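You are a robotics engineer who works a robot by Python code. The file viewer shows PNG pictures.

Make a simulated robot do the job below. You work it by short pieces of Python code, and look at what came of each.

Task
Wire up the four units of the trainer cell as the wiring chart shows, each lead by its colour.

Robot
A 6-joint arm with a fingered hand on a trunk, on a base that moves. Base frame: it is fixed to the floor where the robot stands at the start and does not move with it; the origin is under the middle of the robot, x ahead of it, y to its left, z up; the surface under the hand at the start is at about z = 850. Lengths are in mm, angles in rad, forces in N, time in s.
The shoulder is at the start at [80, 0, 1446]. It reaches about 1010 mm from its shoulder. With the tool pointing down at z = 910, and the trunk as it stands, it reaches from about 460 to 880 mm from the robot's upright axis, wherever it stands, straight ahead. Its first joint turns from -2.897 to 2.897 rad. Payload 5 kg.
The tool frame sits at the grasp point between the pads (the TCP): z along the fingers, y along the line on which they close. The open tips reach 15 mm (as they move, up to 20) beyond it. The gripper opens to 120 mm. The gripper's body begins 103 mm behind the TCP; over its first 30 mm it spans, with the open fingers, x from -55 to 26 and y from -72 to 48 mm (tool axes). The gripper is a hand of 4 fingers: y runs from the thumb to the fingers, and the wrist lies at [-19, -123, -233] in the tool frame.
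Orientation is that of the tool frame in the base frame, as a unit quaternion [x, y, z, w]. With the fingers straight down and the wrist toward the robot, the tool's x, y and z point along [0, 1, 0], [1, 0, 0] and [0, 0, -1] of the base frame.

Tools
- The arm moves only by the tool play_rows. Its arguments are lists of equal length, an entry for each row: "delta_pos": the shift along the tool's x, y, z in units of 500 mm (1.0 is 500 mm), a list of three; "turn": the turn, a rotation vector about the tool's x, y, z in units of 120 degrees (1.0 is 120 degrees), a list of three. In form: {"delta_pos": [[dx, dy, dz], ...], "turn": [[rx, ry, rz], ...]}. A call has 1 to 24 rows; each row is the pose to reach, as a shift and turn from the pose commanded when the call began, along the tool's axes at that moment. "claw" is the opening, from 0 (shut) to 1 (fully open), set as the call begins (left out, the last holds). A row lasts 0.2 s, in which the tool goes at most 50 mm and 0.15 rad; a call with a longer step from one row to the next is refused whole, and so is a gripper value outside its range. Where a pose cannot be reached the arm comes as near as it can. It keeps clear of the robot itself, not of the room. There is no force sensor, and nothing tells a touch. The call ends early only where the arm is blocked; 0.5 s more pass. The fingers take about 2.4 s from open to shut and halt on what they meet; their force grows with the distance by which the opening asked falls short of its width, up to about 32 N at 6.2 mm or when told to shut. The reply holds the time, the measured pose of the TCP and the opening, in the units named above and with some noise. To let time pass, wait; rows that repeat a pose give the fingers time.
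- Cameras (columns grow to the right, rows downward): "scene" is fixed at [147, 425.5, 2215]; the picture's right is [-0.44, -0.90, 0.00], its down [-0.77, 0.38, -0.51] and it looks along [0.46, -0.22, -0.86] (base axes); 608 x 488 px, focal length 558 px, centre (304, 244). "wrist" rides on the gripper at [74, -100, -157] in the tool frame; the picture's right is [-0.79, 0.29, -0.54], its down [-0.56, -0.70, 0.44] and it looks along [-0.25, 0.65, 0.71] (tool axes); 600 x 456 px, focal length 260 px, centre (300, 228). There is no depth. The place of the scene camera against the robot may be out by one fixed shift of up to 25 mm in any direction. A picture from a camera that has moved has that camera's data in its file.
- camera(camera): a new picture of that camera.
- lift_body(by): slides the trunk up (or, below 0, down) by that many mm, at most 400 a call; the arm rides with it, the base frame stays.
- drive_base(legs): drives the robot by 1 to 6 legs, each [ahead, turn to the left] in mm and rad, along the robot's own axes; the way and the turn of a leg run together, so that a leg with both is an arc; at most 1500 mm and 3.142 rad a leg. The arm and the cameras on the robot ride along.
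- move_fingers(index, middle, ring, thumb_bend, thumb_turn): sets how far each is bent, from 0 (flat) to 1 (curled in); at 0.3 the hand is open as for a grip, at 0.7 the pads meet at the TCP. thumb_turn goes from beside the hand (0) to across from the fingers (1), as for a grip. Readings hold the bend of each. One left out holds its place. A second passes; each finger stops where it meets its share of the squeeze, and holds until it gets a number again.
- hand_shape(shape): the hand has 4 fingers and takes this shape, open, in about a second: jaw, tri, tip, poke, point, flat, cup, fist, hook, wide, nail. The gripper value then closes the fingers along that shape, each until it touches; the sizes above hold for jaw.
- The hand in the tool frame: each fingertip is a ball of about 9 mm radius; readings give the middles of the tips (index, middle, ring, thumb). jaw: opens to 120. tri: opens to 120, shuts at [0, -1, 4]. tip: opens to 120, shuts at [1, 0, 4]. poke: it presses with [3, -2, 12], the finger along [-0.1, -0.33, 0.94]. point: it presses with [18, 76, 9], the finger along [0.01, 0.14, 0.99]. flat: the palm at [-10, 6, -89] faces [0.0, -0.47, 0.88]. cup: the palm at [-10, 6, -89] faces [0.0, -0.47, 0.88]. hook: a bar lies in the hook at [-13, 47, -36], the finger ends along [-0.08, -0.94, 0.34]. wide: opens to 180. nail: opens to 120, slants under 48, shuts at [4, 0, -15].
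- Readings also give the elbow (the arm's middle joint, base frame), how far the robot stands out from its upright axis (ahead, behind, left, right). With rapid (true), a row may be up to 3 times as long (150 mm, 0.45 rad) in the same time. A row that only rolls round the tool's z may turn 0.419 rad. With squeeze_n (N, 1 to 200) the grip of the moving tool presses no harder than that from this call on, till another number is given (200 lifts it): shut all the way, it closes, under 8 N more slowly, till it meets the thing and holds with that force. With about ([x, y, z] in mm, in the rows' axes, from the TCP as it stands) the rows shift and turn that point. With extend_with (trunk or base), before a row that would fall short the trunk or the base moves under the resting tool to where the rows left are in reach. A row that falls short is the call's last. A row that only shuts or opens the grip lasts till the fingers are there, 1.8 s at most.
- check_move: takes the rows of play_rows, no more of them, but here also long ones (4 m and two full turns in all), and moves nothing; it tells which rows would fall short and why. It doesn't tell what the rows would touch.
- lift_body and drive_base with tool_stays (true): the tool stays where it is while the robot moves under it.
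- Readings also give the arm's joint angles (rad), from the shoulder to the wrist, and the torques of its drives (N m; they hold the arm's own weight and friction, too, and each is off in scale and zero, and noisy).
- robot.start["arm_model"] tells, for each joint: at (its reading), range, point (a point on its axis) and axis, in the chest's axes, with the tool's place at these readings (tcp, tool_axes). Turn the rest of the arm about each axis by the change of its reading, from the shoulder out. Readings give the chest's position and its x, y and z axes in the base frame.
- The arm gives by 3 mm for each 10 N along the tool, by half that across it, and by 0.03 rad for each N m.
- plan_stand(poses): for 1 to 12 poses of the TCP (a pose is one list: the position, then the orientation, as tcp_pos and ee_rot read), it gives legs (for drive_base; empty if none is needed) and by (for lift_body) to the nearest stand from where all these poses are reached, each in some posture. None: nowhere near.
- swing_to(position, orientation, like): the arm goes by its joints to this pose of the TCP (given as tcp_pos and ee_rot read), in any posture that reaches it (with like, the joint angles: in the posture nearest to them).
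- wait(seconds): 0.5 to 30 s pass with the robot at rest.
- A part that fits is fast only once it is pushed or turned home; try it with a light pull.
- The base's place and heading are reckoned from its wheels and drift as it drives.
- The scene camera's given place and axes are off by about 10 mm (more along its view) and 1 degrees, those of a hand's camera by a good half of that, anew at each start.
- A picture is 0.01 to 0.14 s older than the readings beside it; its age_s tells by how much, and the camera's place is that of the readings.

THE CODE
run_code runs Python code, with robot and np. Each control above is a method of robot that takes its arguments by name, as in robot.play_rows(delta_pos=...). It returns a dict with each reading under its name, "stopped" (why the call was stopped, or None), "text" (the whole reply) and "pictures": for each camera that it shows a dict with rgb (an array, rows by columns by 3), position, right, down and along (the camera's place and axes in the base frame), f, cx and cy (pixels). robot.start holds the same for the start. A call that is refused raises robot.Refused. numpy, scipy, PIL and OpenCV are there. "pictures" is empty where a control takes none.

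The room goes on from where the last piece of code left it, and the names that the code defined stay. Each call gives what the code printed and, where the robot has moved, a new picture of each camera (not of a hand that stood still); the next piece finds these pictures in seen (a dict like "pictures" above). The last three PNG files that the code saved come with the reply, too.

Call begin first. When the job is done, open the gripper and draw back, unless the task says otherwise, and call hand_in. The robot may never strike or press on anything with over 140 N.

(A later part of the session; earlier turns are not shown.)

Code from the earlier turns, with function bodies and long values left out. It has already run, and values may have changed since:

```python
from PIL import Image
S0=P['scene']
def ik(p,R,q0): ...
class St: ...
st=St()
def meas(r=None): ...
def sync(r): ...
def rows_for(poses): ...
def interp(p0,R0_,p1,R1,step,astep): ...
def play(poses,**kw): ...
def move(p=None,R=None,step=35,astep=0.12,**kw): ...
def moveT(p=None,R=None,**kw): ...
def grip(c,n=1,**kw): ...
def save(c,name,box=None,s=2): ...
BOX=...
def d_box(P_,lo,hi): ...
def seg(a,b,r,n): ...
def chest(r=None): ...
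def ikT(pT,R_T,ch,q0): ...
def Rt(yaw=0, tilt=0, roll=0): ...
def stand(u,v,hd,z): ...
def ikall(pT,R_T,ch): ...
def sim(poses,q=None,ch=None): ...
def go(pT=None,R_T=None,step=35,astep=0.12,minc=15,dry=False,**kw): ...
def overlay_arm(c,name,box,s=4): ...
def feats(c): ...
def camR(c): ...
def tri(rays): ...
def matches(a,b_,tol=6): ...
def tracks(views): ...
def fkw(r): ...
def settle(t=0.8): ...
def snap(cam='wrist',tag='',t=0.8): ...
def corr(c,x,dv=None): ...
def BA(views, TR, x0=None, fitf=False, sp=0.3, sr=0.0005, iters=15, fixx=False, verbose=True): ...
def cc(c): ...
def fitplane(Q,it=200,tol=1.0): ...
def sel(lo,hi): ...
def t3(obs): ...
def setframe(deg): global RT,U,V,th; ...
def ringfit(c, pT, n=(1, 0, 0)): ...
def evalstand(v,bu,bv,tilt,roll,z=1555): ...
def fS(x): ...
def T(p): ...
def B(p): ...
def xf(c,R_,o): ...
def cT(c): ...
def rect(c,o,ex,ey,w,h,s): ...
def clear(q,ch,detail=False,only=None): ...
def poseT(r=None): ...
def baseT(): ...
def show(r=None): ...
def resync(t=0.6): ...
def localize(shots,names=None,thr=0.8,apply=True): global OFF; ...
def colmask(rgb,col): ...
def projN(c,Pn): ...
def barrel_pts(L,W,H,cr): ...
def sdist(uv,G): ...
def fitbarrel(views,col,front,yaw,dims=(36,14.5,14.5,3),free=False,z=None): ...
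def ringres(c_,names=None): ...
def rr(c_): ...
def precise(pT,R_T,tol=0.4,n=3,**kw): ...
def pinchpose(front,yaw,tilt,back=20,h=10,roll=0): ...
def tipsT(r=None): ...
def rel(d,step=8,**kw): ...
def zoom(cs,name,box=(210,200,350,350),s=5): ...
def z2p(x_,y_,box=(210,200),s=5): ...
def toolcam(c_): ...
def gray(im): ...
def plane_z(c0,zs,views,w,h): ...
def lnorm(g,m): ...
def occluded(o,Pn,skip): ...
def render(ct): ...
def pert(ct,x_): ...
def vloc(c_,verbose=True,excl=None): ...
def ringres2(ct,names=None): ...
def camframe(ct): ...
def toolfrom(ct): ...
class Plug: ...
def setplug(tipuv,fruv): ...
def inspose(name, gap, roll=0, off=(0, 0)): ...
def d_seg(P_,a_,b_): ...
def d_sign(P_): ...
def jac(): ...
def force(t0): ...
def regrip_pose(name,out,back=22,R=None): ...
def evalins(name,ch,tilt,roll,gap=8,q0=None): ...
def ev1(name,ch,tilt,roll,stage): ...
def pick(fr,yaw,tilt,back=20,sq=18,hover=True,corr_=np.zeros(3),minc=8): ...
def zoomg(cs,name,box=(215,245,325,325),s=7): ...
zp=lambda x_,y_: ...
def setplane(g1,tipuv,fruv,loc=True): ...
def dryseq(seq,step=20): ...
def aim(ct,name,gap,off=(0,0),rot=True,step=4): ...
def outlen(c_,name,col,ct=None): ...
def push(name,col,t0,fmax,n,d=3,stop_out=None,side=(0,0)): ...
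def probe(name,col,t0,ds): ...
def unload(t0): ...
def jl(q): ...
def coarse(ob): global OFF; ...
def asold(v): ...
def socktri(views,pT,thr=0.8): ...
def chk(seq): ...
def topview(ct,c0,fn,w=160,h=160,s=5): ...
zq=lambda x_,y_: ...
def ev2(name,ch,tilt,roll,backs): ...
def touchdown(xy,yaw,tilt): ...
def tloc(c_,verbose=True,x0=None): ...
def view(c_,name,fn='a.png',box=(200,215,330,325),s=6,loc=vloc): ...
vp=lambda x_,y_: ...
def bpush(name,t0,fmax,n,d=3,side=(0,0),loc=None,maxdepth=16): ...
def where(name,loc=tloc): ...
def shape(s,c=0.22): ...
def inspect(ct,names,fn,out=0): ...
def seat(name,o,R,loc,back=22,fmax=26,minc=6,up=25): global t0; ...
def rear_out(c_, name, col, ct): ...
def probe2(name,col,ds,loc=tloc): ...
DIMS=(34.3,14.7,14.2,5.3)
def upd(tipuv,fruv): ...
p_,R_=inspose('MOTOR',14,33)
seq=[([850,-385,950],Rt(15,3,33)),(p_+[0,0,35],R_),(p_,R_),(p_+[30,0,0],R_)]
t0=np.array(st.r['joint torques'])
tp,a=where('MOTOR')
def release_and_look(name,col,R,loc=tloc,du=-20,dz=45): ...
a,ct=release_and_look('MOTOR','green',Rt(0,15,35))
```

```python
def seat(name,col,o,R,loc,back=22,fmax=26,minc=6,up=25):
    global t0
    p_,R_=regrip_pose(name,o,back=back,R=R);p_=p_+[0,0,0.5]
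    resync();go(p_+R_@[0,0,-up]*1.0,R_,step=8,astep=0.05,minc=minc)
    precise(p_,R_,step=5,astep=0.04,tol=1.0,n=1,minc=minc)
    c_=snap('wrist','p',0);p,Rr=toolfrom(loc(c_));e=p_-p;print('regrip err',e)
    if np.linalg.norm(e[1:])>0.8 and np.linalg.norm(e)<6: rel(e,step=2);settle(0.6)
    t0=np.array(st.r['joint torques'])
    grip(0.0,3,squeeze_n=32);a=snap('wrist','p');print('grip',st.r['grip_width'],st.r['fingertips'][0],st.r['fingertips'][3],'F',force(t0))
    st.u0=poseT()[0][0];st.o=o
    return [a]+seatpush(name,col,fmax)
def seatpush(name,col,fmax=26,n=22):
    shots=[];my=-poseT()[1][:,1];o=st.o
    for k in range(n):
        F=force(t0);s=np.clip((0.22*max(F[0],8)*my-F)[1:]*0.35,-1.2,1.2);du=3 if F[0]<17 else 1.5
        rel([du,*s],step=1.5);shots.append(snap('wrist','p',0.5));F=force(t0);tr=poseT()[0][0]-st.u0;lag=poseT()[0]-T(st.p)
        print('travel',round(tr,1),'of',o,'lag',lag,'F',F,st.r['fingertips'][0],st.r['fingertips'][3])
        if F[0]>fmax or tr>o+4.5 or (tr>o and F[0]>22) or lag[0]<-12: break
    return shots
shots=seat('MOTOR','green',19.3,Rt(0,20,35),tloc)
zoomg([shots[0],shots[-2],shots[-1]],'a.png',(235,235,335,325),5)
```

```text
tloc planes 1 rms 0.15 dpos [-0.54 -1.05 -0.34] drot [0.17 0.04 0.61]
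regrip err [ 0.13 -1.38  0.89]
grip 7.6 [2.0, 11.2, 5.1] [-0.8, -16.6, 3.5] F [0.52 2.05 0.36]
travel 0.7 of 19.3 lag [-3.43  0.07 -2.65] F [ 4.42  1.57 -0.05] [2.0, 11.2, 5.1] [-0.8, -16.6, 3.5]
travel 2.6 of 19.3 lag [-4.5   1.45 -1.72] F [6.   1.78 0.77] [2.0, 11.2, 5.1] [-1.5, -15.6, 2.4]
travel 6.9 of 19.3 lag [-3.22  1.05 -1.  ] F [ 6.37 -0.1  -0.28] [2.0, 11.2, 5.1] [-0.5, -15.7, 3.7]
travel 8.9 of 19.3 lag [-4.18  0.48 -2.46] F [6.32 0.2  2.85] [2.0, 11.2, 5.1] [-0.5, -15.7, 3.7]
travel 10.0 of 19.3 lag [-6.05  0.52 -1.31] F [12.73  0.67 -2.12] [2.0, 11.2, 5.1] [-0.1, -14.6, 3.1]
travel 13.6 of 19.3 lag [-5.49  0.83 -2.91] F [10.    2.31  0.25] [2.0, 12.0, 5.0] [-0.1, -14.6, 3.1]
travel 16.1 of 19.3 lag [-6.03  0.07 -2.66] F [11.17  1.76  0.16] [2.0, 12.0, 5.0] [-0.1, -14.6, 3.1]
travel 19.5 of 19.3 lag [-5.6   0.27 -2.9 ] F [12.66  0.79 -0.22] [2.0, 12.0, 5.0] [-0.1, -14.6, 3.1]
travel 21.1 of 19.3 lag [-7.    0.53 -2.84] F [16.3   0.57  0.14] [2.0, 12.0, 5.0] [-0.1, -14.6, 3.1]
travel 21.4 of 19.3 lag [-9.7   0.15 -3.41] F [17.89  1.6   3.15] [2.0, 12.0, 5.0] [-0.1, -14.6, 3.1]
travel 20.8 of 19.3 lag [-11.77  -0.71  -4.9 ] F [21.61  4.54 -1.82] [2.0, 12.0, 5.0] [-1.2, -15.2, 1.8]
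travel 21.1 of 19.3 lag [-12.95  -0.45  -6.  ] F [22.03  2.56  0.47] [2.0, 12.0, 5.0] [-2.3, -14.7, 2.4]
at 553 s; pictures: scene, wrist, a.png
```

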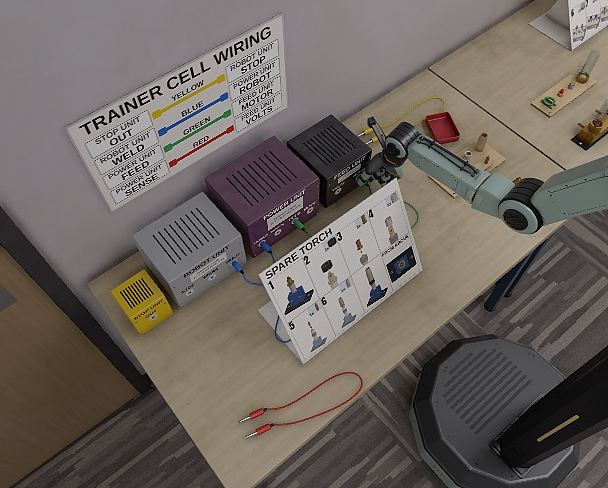

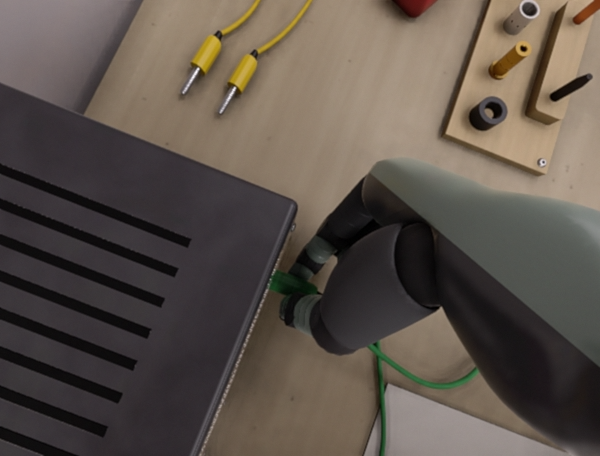

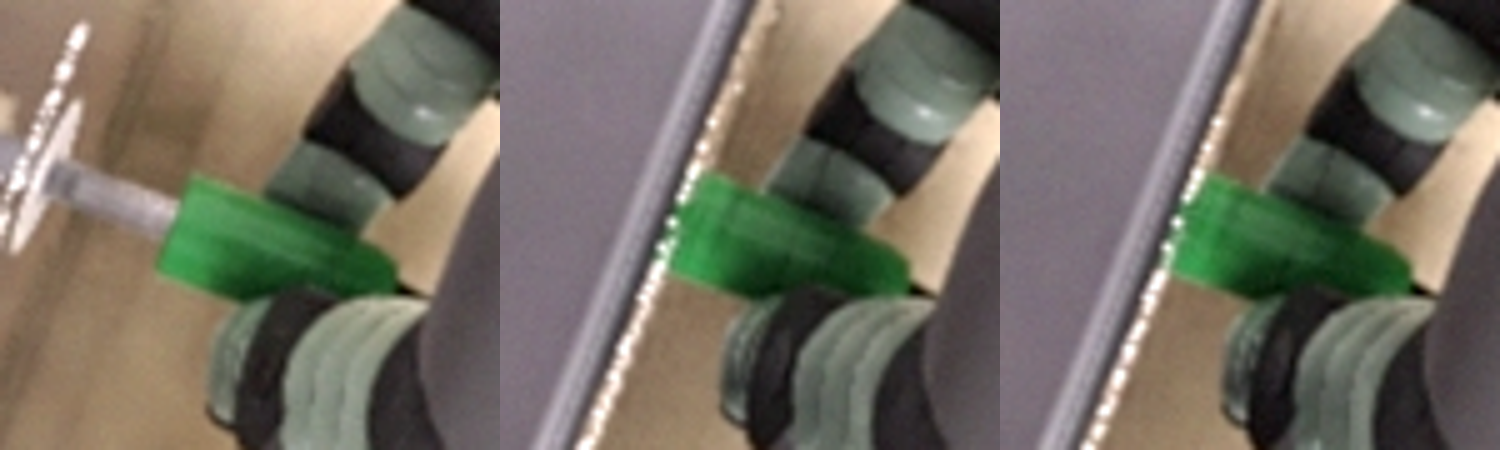

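```python
def finish(name,col,R,loc=tloc,du=-25,dz=45,pull=True):
    lag=poseT()[0]-T(st.p);rel([-5,lag[1]*0.5,lag[2]*0.5],step=3);settle(0.5);unload(t0)
    if pull:
        u=poseT()[0][0]
        for k in range(4):
            if force(t0)[0]<-2.5: break
            rel([-1.5,0,0]);settle(0.5)
        print('light pull',force(t0),'moved',round(poseT()[0][0]-u,1));rel([3,0,0]);settle(0.5)
    grip(0.22,2);resync()
    go(poseT()[0]+[-10,0,30],None,step=8,minc=2);go(poseT()[0]+[du+10,0,dz-30],R,step=8,minc=4);a=snap('wrist','fin');ct=loc(a)
    inspect(ct,[name],'a.png',0.8);print('rear',rear_out(a,name,col,ct));return a,ct
a,ct=finish('MOTOR','green',Rt(0,17,35))
resync();go([870,-440,1000],Rt(30,10,25),step=25);go([930,-560,1010],Rt(85,0,0),step=25);a=snap('wrist','yv');ct=vloc(a)
tv=topview(ct,[980,-680],'b.png',480,360,2.5)
for fr in([1073,-512,856.3],[1033,-510,856.3]): print(fitbarrel([ct],'yellow',fr,90,dims=DIMS,z=856.3))
```

```text
light pull [-3.17  3.23  2.41] moved -0.2
tloc planes 1 rms 0.13 dpos [ 0.28 -0.1  -0.98] drot [0.19 0.17 0.54]
rear -0.29999999999999716
vloc {'feedF': 23, 'feedT': 32} med px 0.49 dpos [-1.8   0.64  0.76] drot [ 3.77 -1.   -5.67]
(array([1075.86, -513.  ,  856.3 ]), np.float64(83.16274478538836), (34.3, 14.7, 14.2, 5.3))
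(array([1036.17, -508.56,  856.3 ]), np.float64(83.04594346138316), (34.3, 14.7, 14.2, 5.3))
at 569 s; pictures: scene, wrist, a.png, b.png
```

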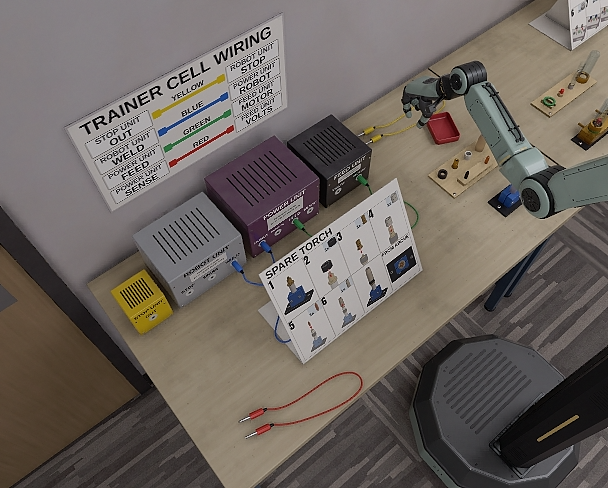

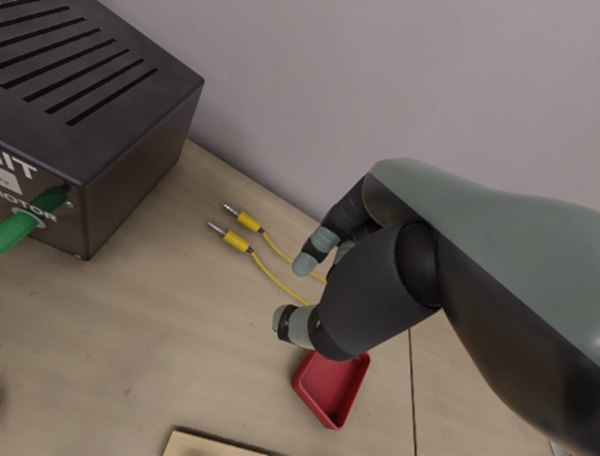

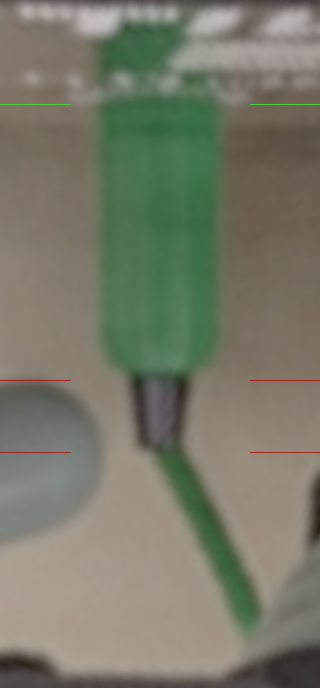

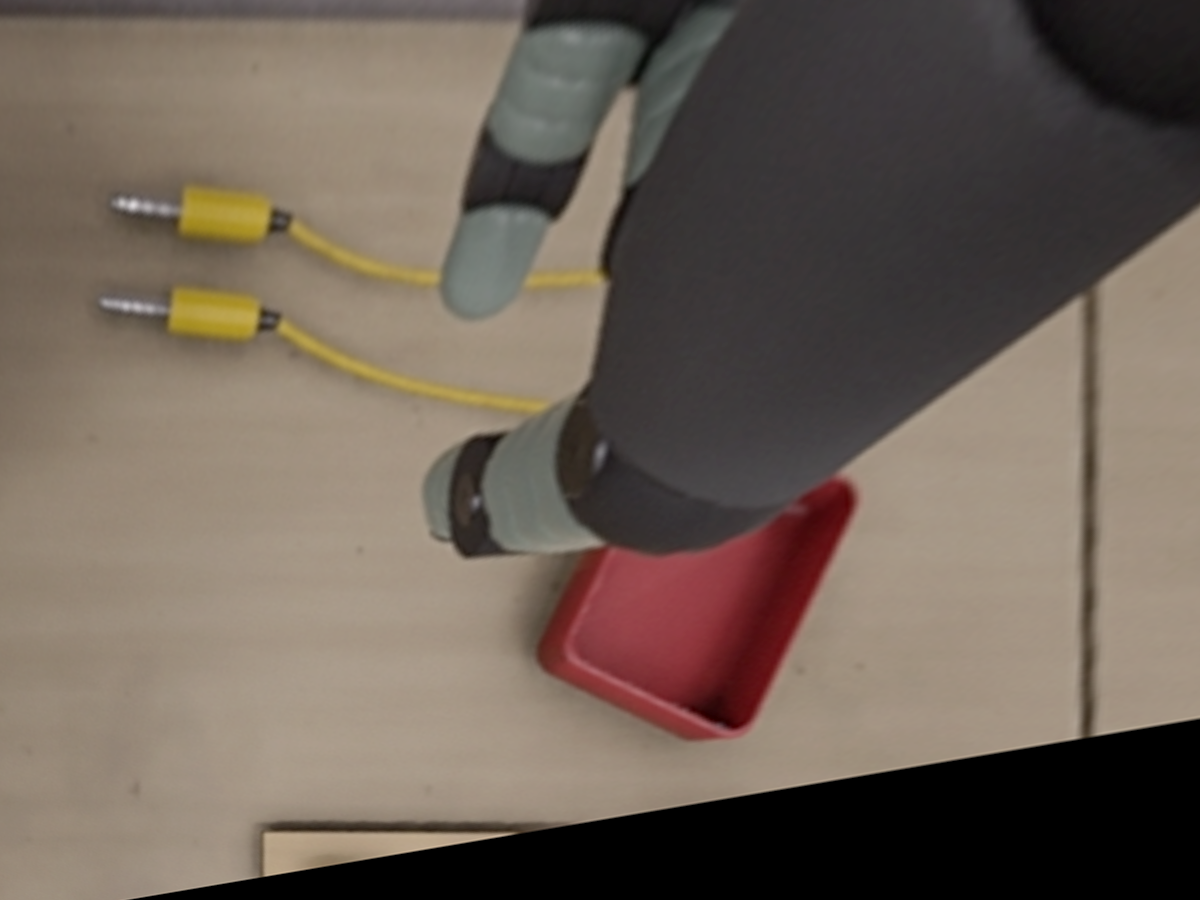

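```python
BOX['tray']=([865,-785,850],[1010,-655,880])
resync();go([930,-560,1100],Rt(85,0,0));r=robot.lift_body(by=-110);resync();shape('tri');show()
pg,Rg=pinchpose([1036,-508.6],83,3,back=16,h=11.5)
seq=[([1015,-590,925],Rt(83,3,0)),(pg+[0,0,45],Rg),(pg,Rg)];dryseq(seq);chk(seq)
go(*seq[0],step=25);a=snap('wrist','yv',1.0);ct=cT(a);tv=topview(ct,[1050,-530],'b.png')
fr,yaw,_=fitbarrel([ct],'yellow',[1036,-508.6,856.3],83,dims=DIMS,z=856.3);print(fr,yaw)
```

```text
t 576.5 None tcp [ 930.86 -557.39  991.68] err [ 0.49 -1.54 -0.4 ] rot err mrad [0. 0. 0.] w 23.2 q [ 0.23  0.44  0.    1.64  0.09 -1.44 -0.13] base [ 218.17 -445.46] 0.13375434711910603 cz 1445.6
[1015 -590  925] (73, 'fing', 'tray') 0.0 0.11 [ 0.27  0.63  0.    1.1   0.14 -1.1  -0.15]
[1035. -526.  911.] (66, 'fing', 'table') 0.0 0.03 [ 0.16  0.65  0.    1.03  0.07 -1.03 -0.03]
[1035. -526.  866.] (21, 'fing', 'table') 0.0 0.06 [ 0.16  0.66  0.    0.87  0.08 -0.89 -0.05]
every row is in reach
fingertips at the last pose, as now bent (base frame): [[1126.0, -287.0, 863.0], [1127.0, -310.0, 863.0], [1102.0, -337.0, 930.0], [1090.0, -300.0, 863.0]]
[1037.75 -507.88  856.3 ] 84.20233783768525
at 579 s; pictures: scene, wrist, b.png
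```

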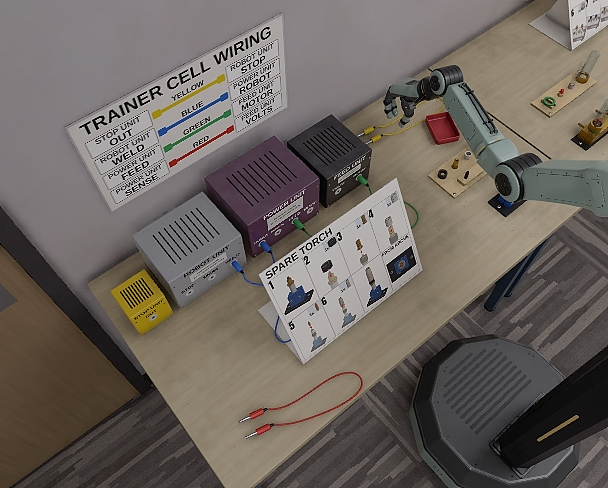

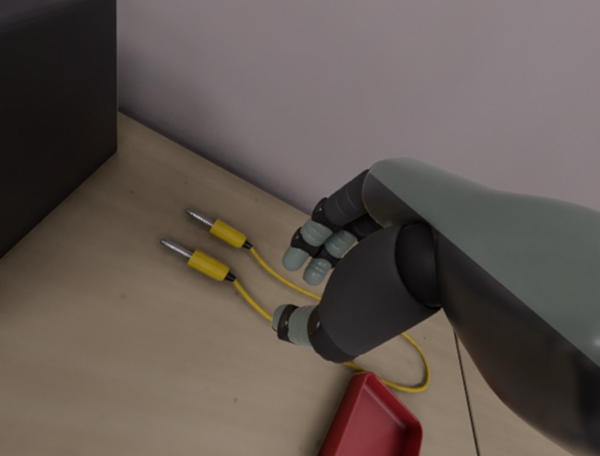

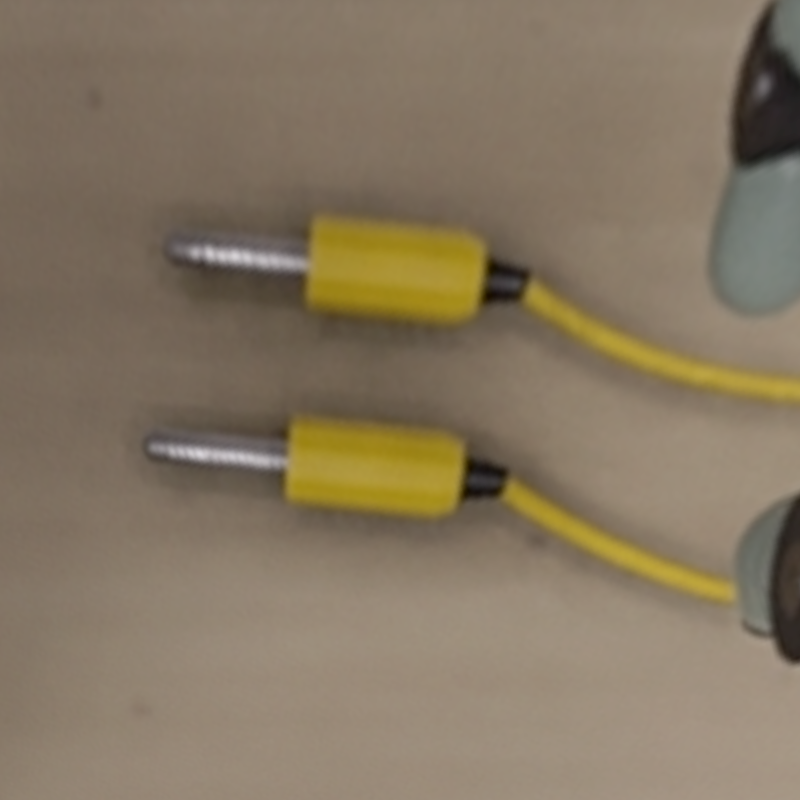

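```python
resync();g0,g1,g2=pick(fr[:2],yaw,3,back=16,sq=22)
print(st.r['fingertips'])
zoomg([g1,g2],'a.png',(215,225,325,325))
seq=[([1030,-545,1100],Rt(85,3,-10)),([1000,-540,1350],Rt(88,3,-35)),([960,-510,1560],Rt(90,3,-60)),([900,-480,1640],Rt(90,3,-68)),([760,-445,1640],Rt(90,3,-68))]
dryseq(seq);chk(seq)
```

```text
down [-1.13  0.49  3.94] F [ 0.92 -1.06 -3.18]
7.3 [11.3, 11.4, 5.0] [-0.6, -13.4, 3.2]
7.3 [11.3, 11.4, 5.0] [1.0, -14.0, 3.2]
[[11.3, 11.4, 5.0], [-10.3, 11.9, 4.7], [-34.4, -4.8, -77.7], [1.0, -14.0, 3.2]]
[1030 -545 1100] (59, 'thumb2', 'table') 0.0 0.07 [ 0.21  0.66  0.    1.51  0.13 -1.36 -0.07]
[1000 -540 1350] (90, 'fing', 'wall') 0.0 0.05 [ 0.25  0.76  0.    1.95  0.24 -1.47 -0.06]
[ 960 -510 1560] (148, 'fing', 'wall') 0.0 0.03 [ 0.24  0.94  0.    2.13  0.28 -1.38  0.01]
[ 900 -480 1640] (208, 'fing', 'wall') 0.0 0.03 [ 0.19  1.04  0.    2.27  0.23 -1.48  0.06]
[ 760 -445 1640] (222, 'upper', 'sign') 23.7 0.07 [ 0.18  1.22  0.    2.57  0.24 -1.97  0.17]
would fall short: row 5 (row 5: joint 3 at its end (1 is at the shoulder); short by 34.0 mm and 0.0 rad; the last pose is in reach with the trunk moved by -200.0 mm; with extend_with the robot looks for a place from which the rows are in reach)
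fingertips at the last pose, as now bent (base frame): [[828.0, -265.0, 1650.0], [834.0, -287.0, 1650.0], [759.0, -330.0, 1665.0], [819.0, -278.0, 1627.0]]
at 592 s; pictures: scene, wrist, a.png
```

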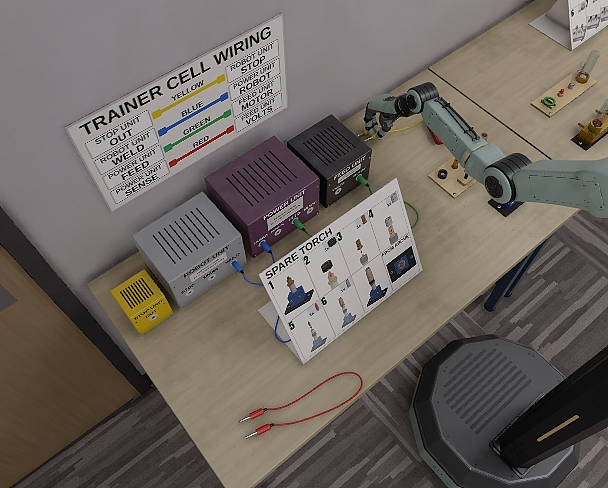

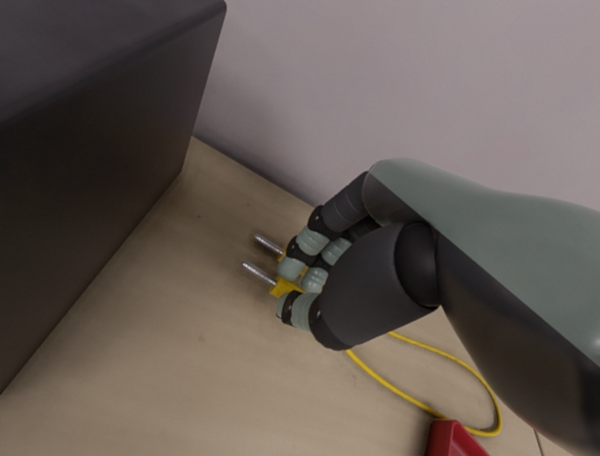

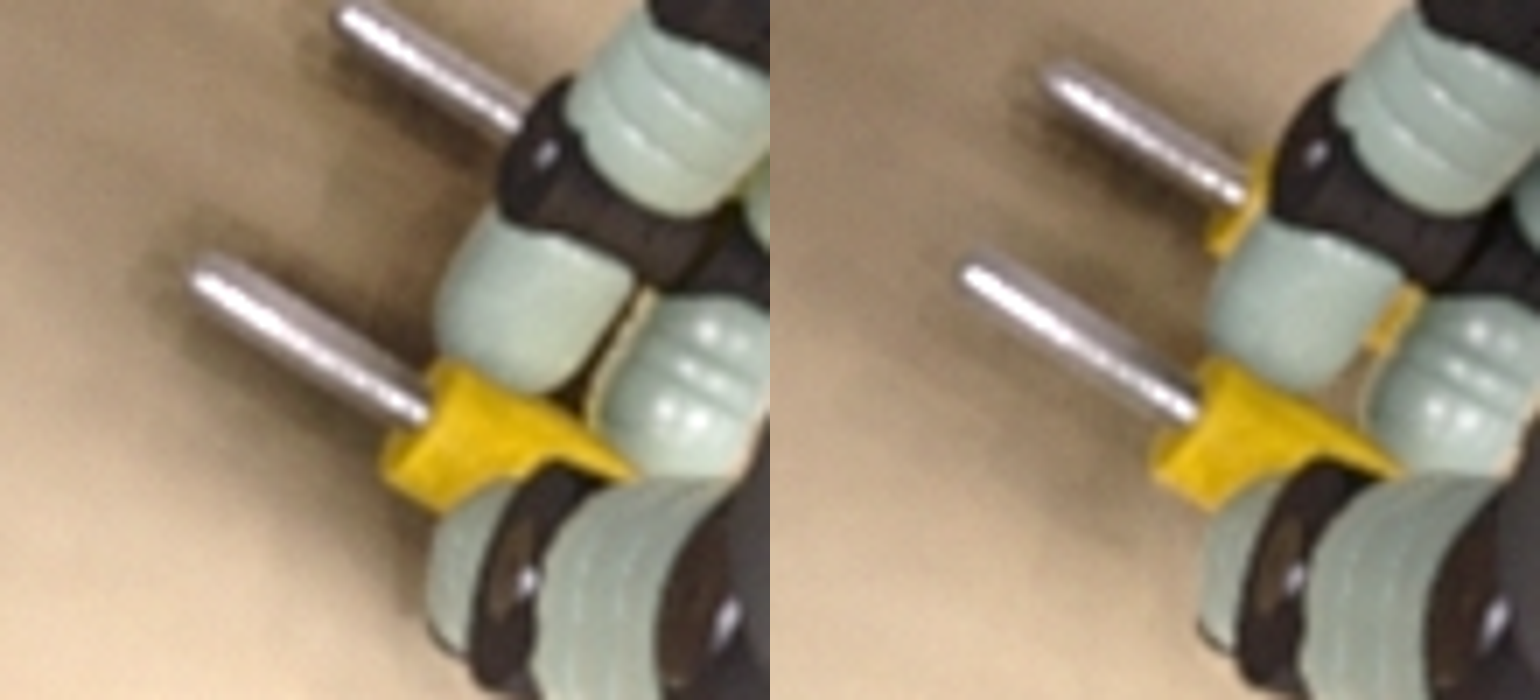

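```python
rel([0,0,-18],step=4);grip(0.2,2);settle(0.5);pg,Rg=pinchpose(fr[:2],yaw,3,back=16,h=11.5)
rel([0,0,5]);settle(0.5);t0=np.array(st.r['joint torques'])
for k in range(7):
    rel([0,0,-2]);settle(0.5);d=poseT()[0]-pg;F=force(t0);print(d,F)
    if F[2]<-6 or d[2]<-1: break
g0=snap('wrist','g0',0);grip(0.0,3,squeeze_n=22);g1=snap('wrist','g1');print(st.r['grip_width'],st.r['fingertips'])
rel([0,0,18],step=4);g2=snap('wrist','g2',1.2);print(st.r['grip_width'],st.r['fingertips'])
zoomg([g1,g2],'a.png',(215,225,325,325))
```

```text
[-0.55 -0.14  4.94] [ 0.98 -0.19 -0.89]
[-1.6  -0.73  3.04] [ 0.62 -0.83 -2.12]
[-1.49 -1.17  2.74] [ 1.25  0.62 -4.17]
[-1.83 -0.38  1.34] [ 0.8  -1.08 -5.24]
[-0.4  -0.38  1.94] [-0.48  1.   -6.35]
11.7 [[10.4, 13.0, 4.3], [-11.2, 11.8, 3.6], [-32.6, -7.1, -73.2], [-0.5, -16.0, 2.8]]
10.9 [[10.4, 13.0, 4.3], [-11.2, 11.8, 3.6], [-32.6, -7.1, -73.2], [-0.5, -16.0, 2.8]]
at 606 s; pictures: scene, wrist, a.png
```

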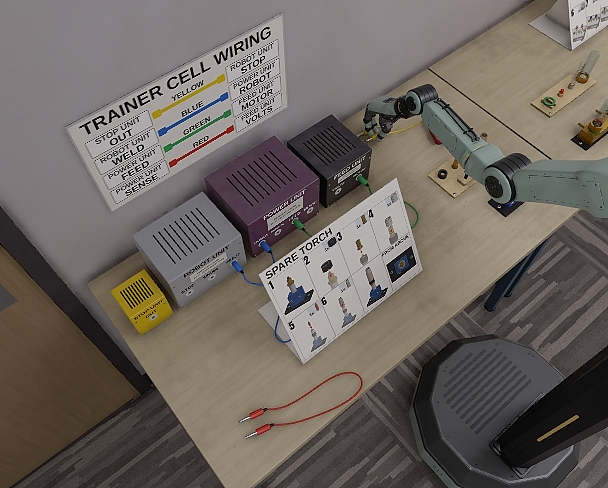

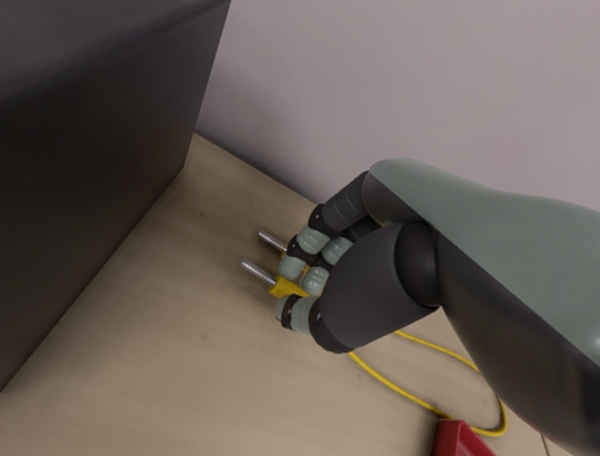

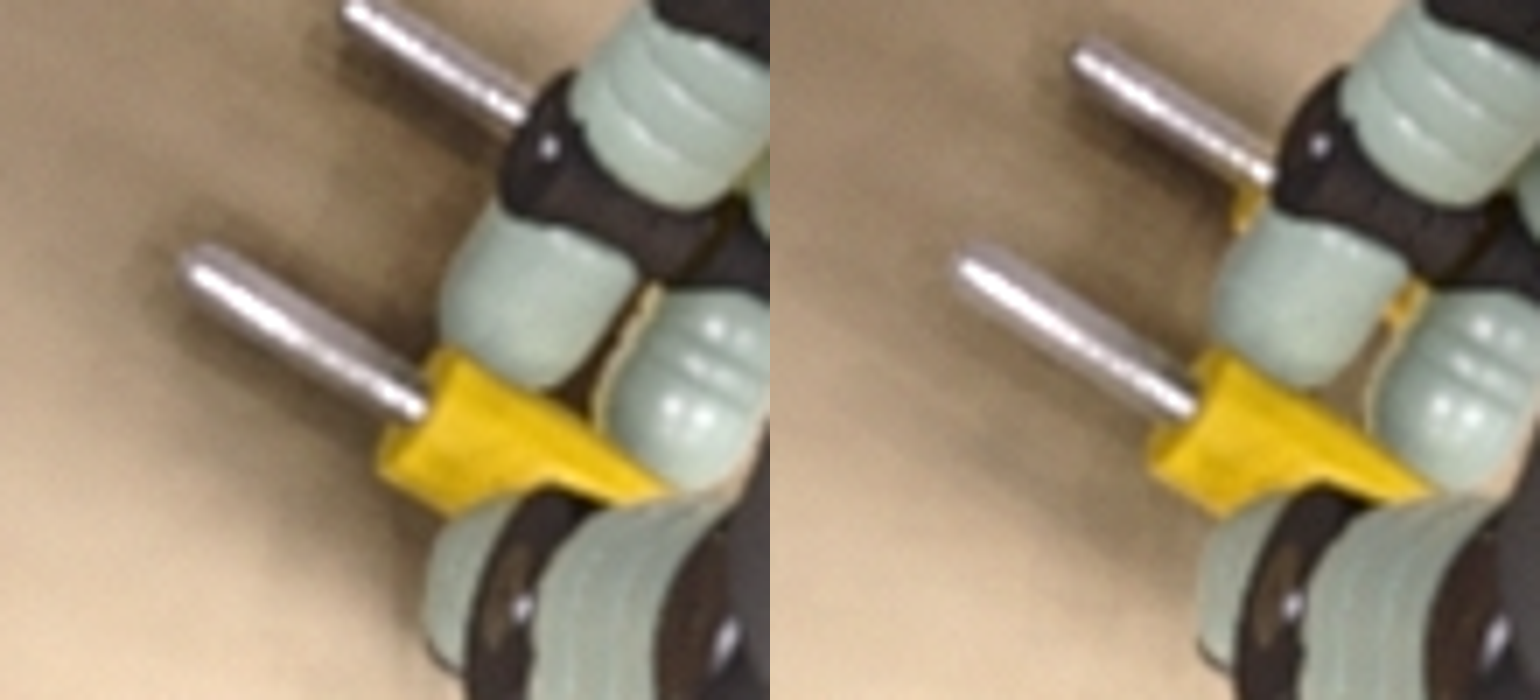

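```python
setplane(g1,zq(176,256),zq(412,408),loc=False);upd(zq(177,254),zq(413,407))
resync()
go([1035,-545,1100],Rt(85,3,-10),step=20);go([1030,-560,1350],Rt(88,3,-35),step=20);s1_=snap('scene')
go([1020,-550,1470],Rt(90,3,-50),step=12);s2_=snap('scene');show()
Image.fromarray(np.hstack([np.array(Image.fromarray(s['rgb']).crop((330,0,560,200)).resize((690,600),Image.LANCZOS)) for s in(s1_,s2_)])).save('a.png')
```

```text
in hand: tip [48.18 -1.35 11.46] front [18.44 -2.73  9.92] len 29.8 axis [1.   0.05 0.05]
in hand: tip [48.21 -1.15 11.35] front [18.41 -2.61  9.84] len 29.9 axis [1.   0.05 0.05]
t 617.0 None tcp [1019.89 -550.54 1469.68] err [-0.11 -0.54 -0.32] rot err mrad [8. 2. 4.] w 11.0 q [ 0.29  0.88  0.    1.93  0.34 -1.31 -0.07] base [ 218.17 -445.46] 0.13375434711910603 cz 1444.5
at 617 s; pictures: scene, wrist, a.png
```

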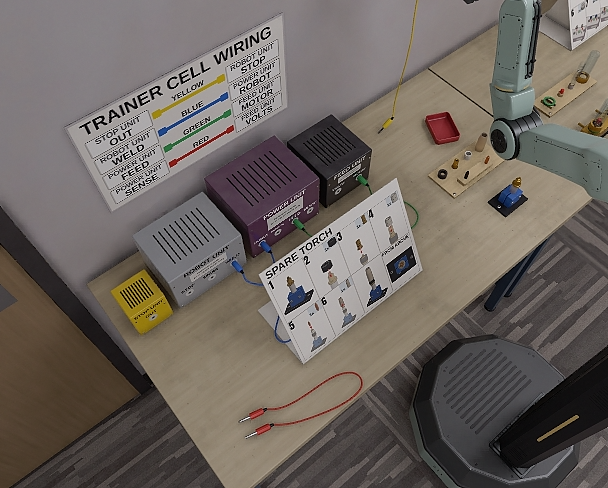

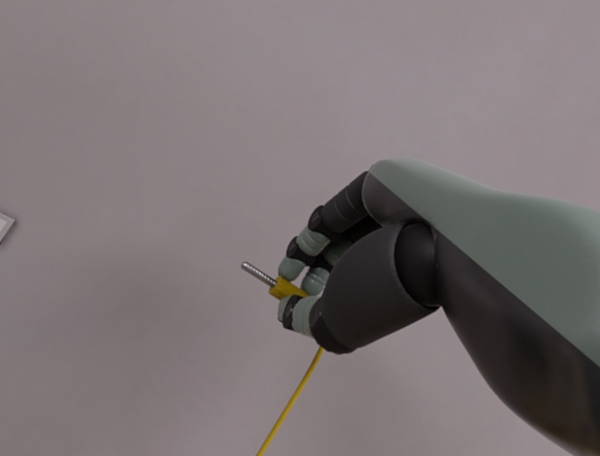

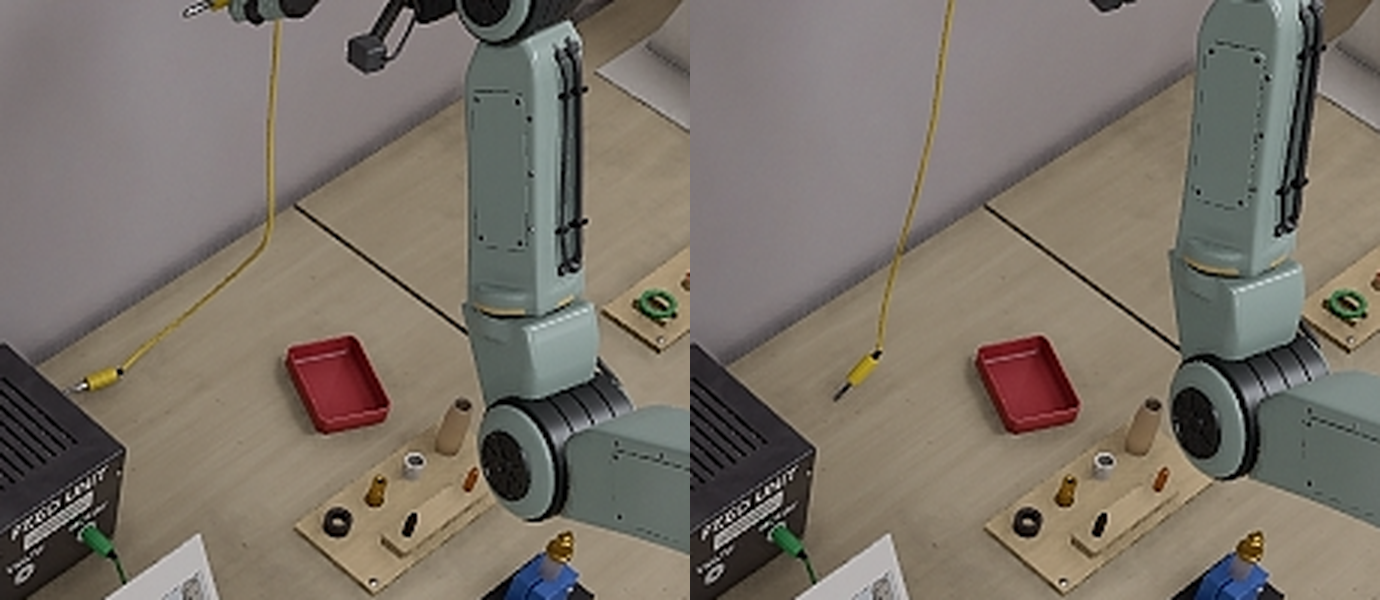

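```python
resync();go([1020,-550,1540],Rt(90,3,-58),step=8);r=robot.lift_body(by=110);resync();show()
seq=[([980,-530,1760],Rt(90,3,-70)),([900,-490,1840],Rt(90,3,-80))]
dryseq(seq);chk(seq)
for p,R in seq: go(p,R,step=10,astep=0.04)
s=snap('scene',t=2);show();print(st.r['stands out'],st.r['grip_width'])
```

```text
t 623.8 None tcp [1020.86 -549.83 1645.88] err [0. 0. 0.] rot err mrad [0. 0. 0.] w 0.2 q [ 0.29  0.95  0.    1.92  0.34 -1.23 -0.06] base [ 218.17 -445.46] 0.13375434711910603 cz 1553.6
[ 980 -530 1760] (142, 'fing', 'wall') 0.0 0.02 [ 0.27  1.06  0.    2.    0.32 -1.2  -0.01]
[ 900 -490 1840] (195, 'fing', 'wall') 0.0 0.03 [ 0.22  1.14  0.    2.19  0.24 -1.28  0.06]
every row is in reach
fingertips at the last pose, as now bent (base frame): [[967.0, -281.0, 1845.0], [972.0, -304.0, 1844.0], [900.0, -346.0, 1851.0], [967.0, -293.0, 1839.0]]
t 631.8 None tcp [ 900.02 -489.09 1844.48] err [0.02 0.91 4.48] rot err mrad [ 1. -3. -1.] w 0.2 q [ 0.21  1.14  0.    2.19  0.24 -1.28  0.06] base [ 218.17 -445.46] 0.13375434711910603 cz 1553.6
[700.0, 296.0, 338.0, 338.0] 0.2
at 632 s; pictures: scene, wrist
```

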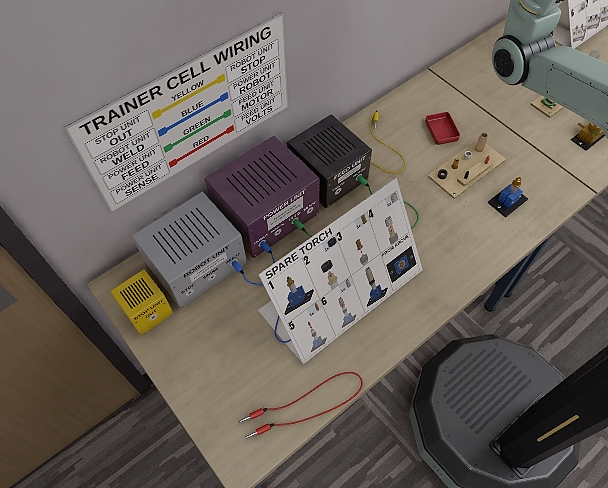

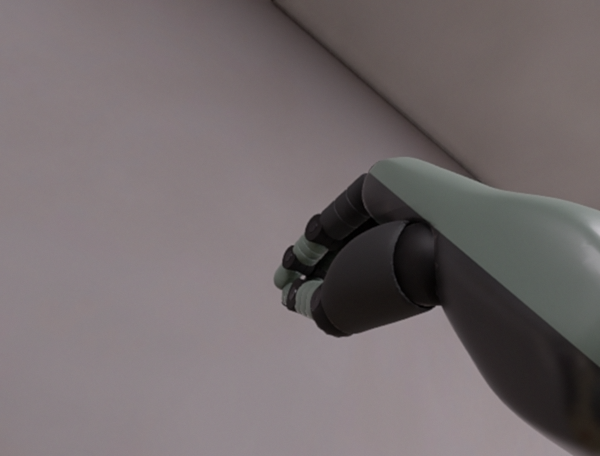

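```python
grip(0.22);resync()
go([1000,-560,1500],Rt(90,3,-50),step=45);go([980,-580,1200],Rt(95,0,-10),step=40);r=robot.lift_body(by=-110);resync();show()
go([990,-590,1020],Rt(100,0,0),step=25);a=snap('wrist','yv',1.0);ct=cT(a);tv=topview(ct,[1000,-530],'b.png',320,320,3.5)
s=snap('scene',t=0);save(s,'a.png',(320,80,520,240),6)
```

```text
t 640.7 None tcp [ 978.54 -583.49 1089.28] err [0. 0. 0.] rot err mrad [0. 0. 0.] w 25.5 q [ 0.32  0.57  0.    1.63  0.29 -1.44 -0.33] base [ 218.17 -445.46] 0.13375434711910603 cz 1446.5
at 643 s; pictures: scene, wrist, b.png, a.png
```

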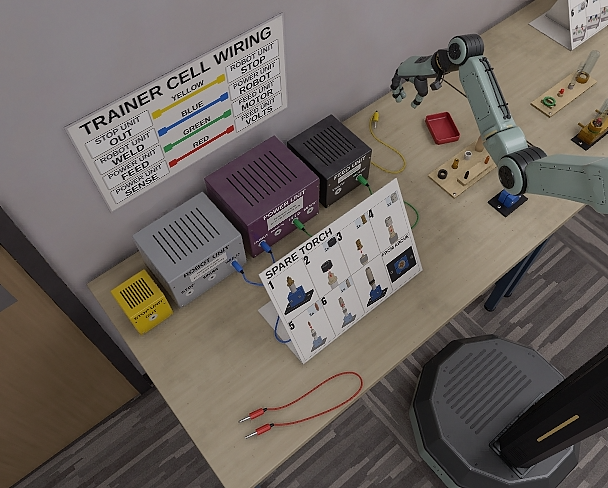

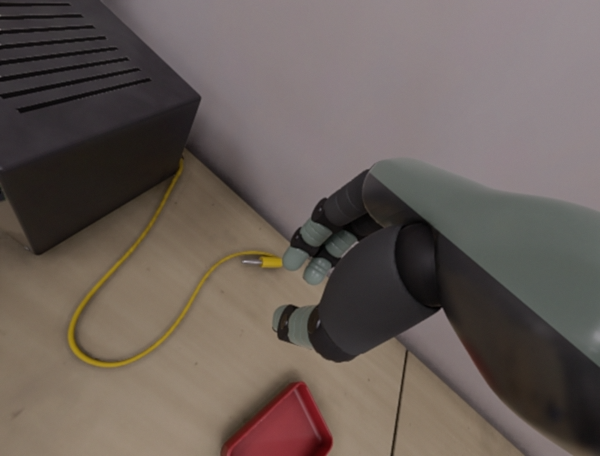

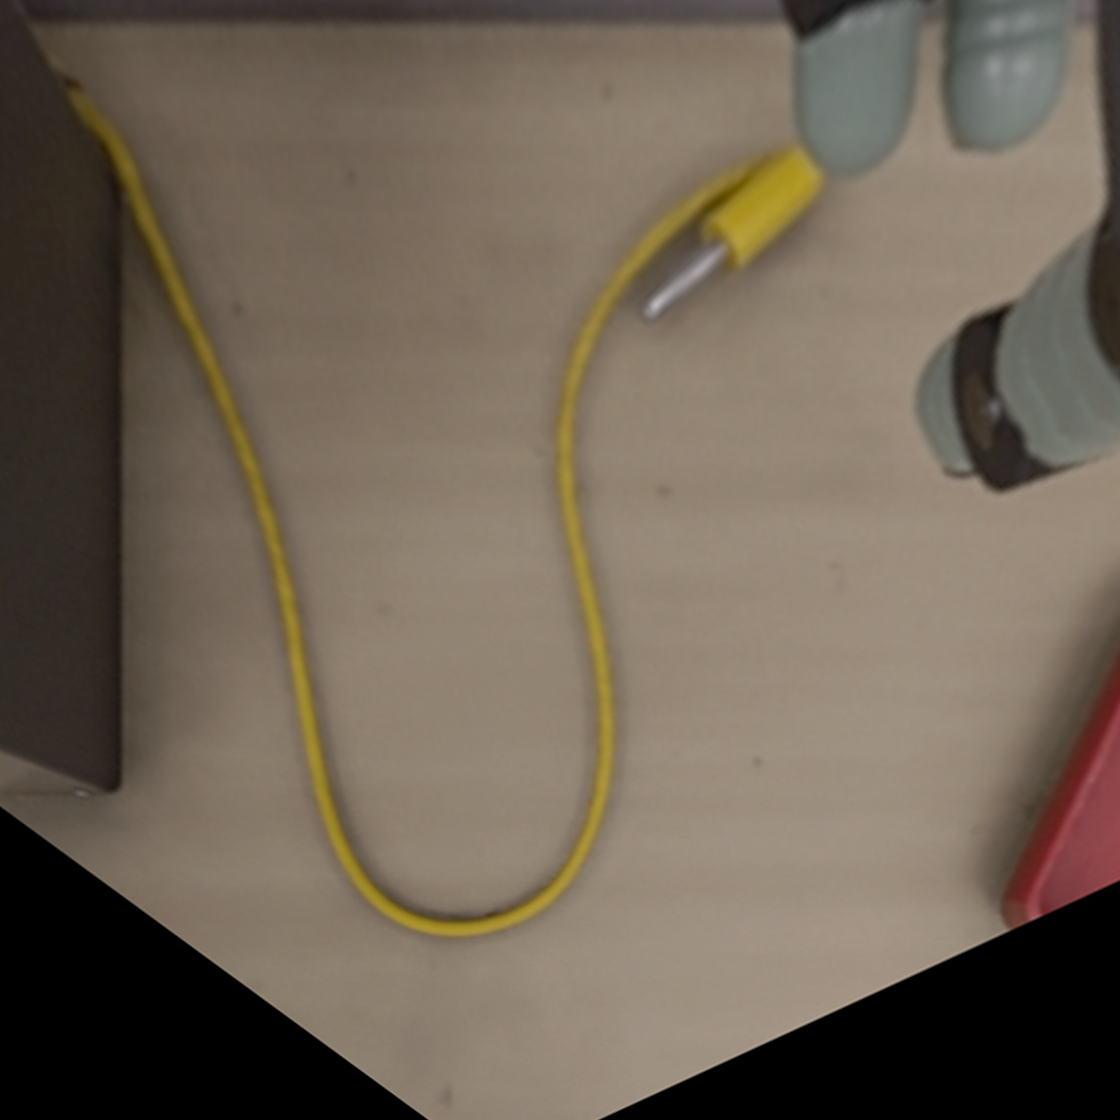

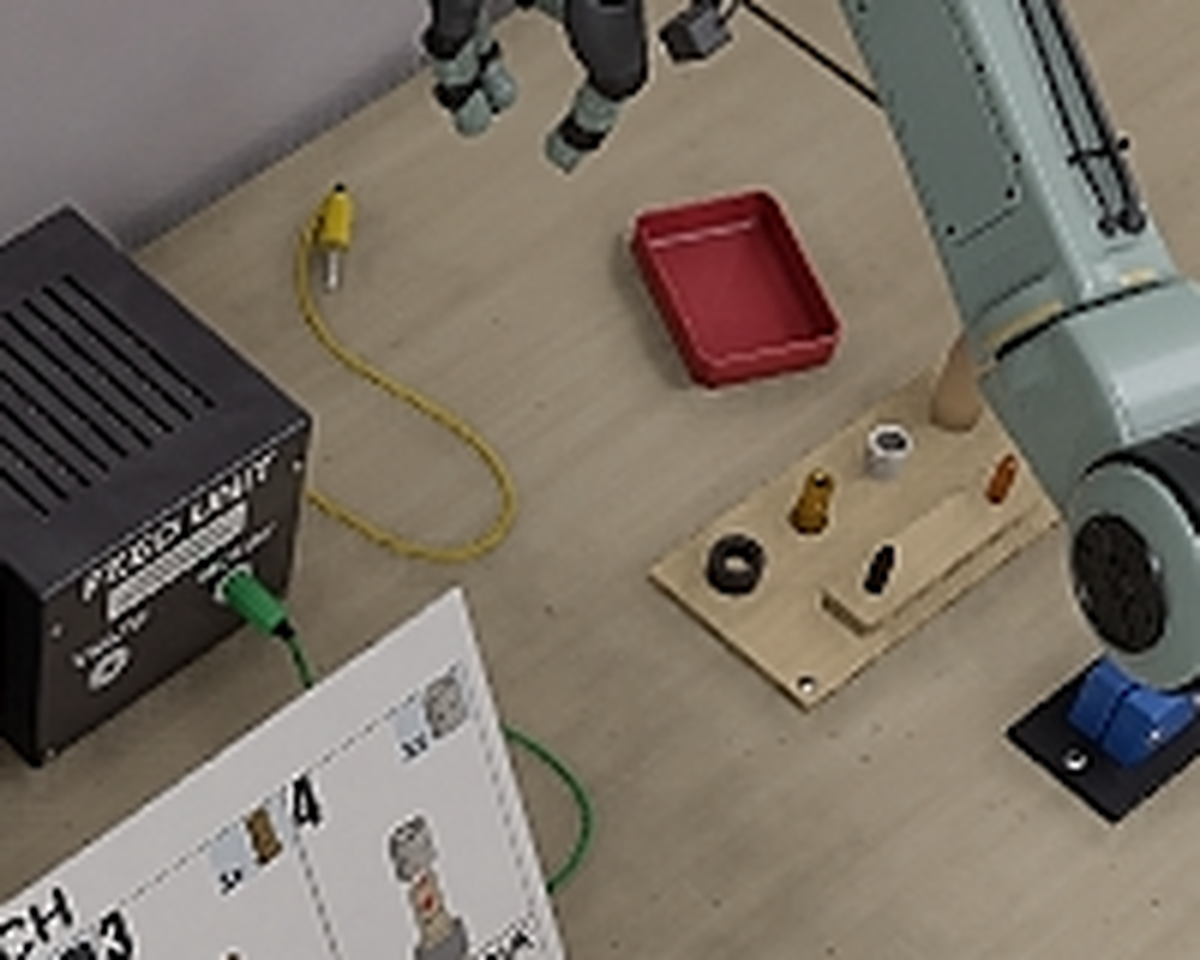

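```python
Image.fromarray(np.hstack([np.array(Image.fromarray(x_).crop((400,90,540,230)).resize((700,700),Image.LANCZOS)) for x_ in(S0['rgb'],s['rgb'])])).save('c.png')
seq=[([1030,-680,980],Rt(100,0,0))];dryseq(seq)
resync();go(*seq[0],step=25);a=snap('wrist','yv',1.0);ct=cT(a);tv=topview(ct,[1090,-560],'b.png',200,200,5)
print(fitbarrel([ct],'yellow',[1090,-577,856.3],135,dims=DIMS,z=856.3))
```

```text
[1030 -680  980] (71, 'fing', 'wall') 0.0 0.11 [ 0.42  0.85  0.    0.85  0.37 -1.17 -0.65]
(array([1091.91, -575.75,  856.3 ]), np.float64(131.22732969406385), (34.3, 14.7, 14.2, 5.3))
at 646 s; pictures: scene, wrist, c.png, b.png
```

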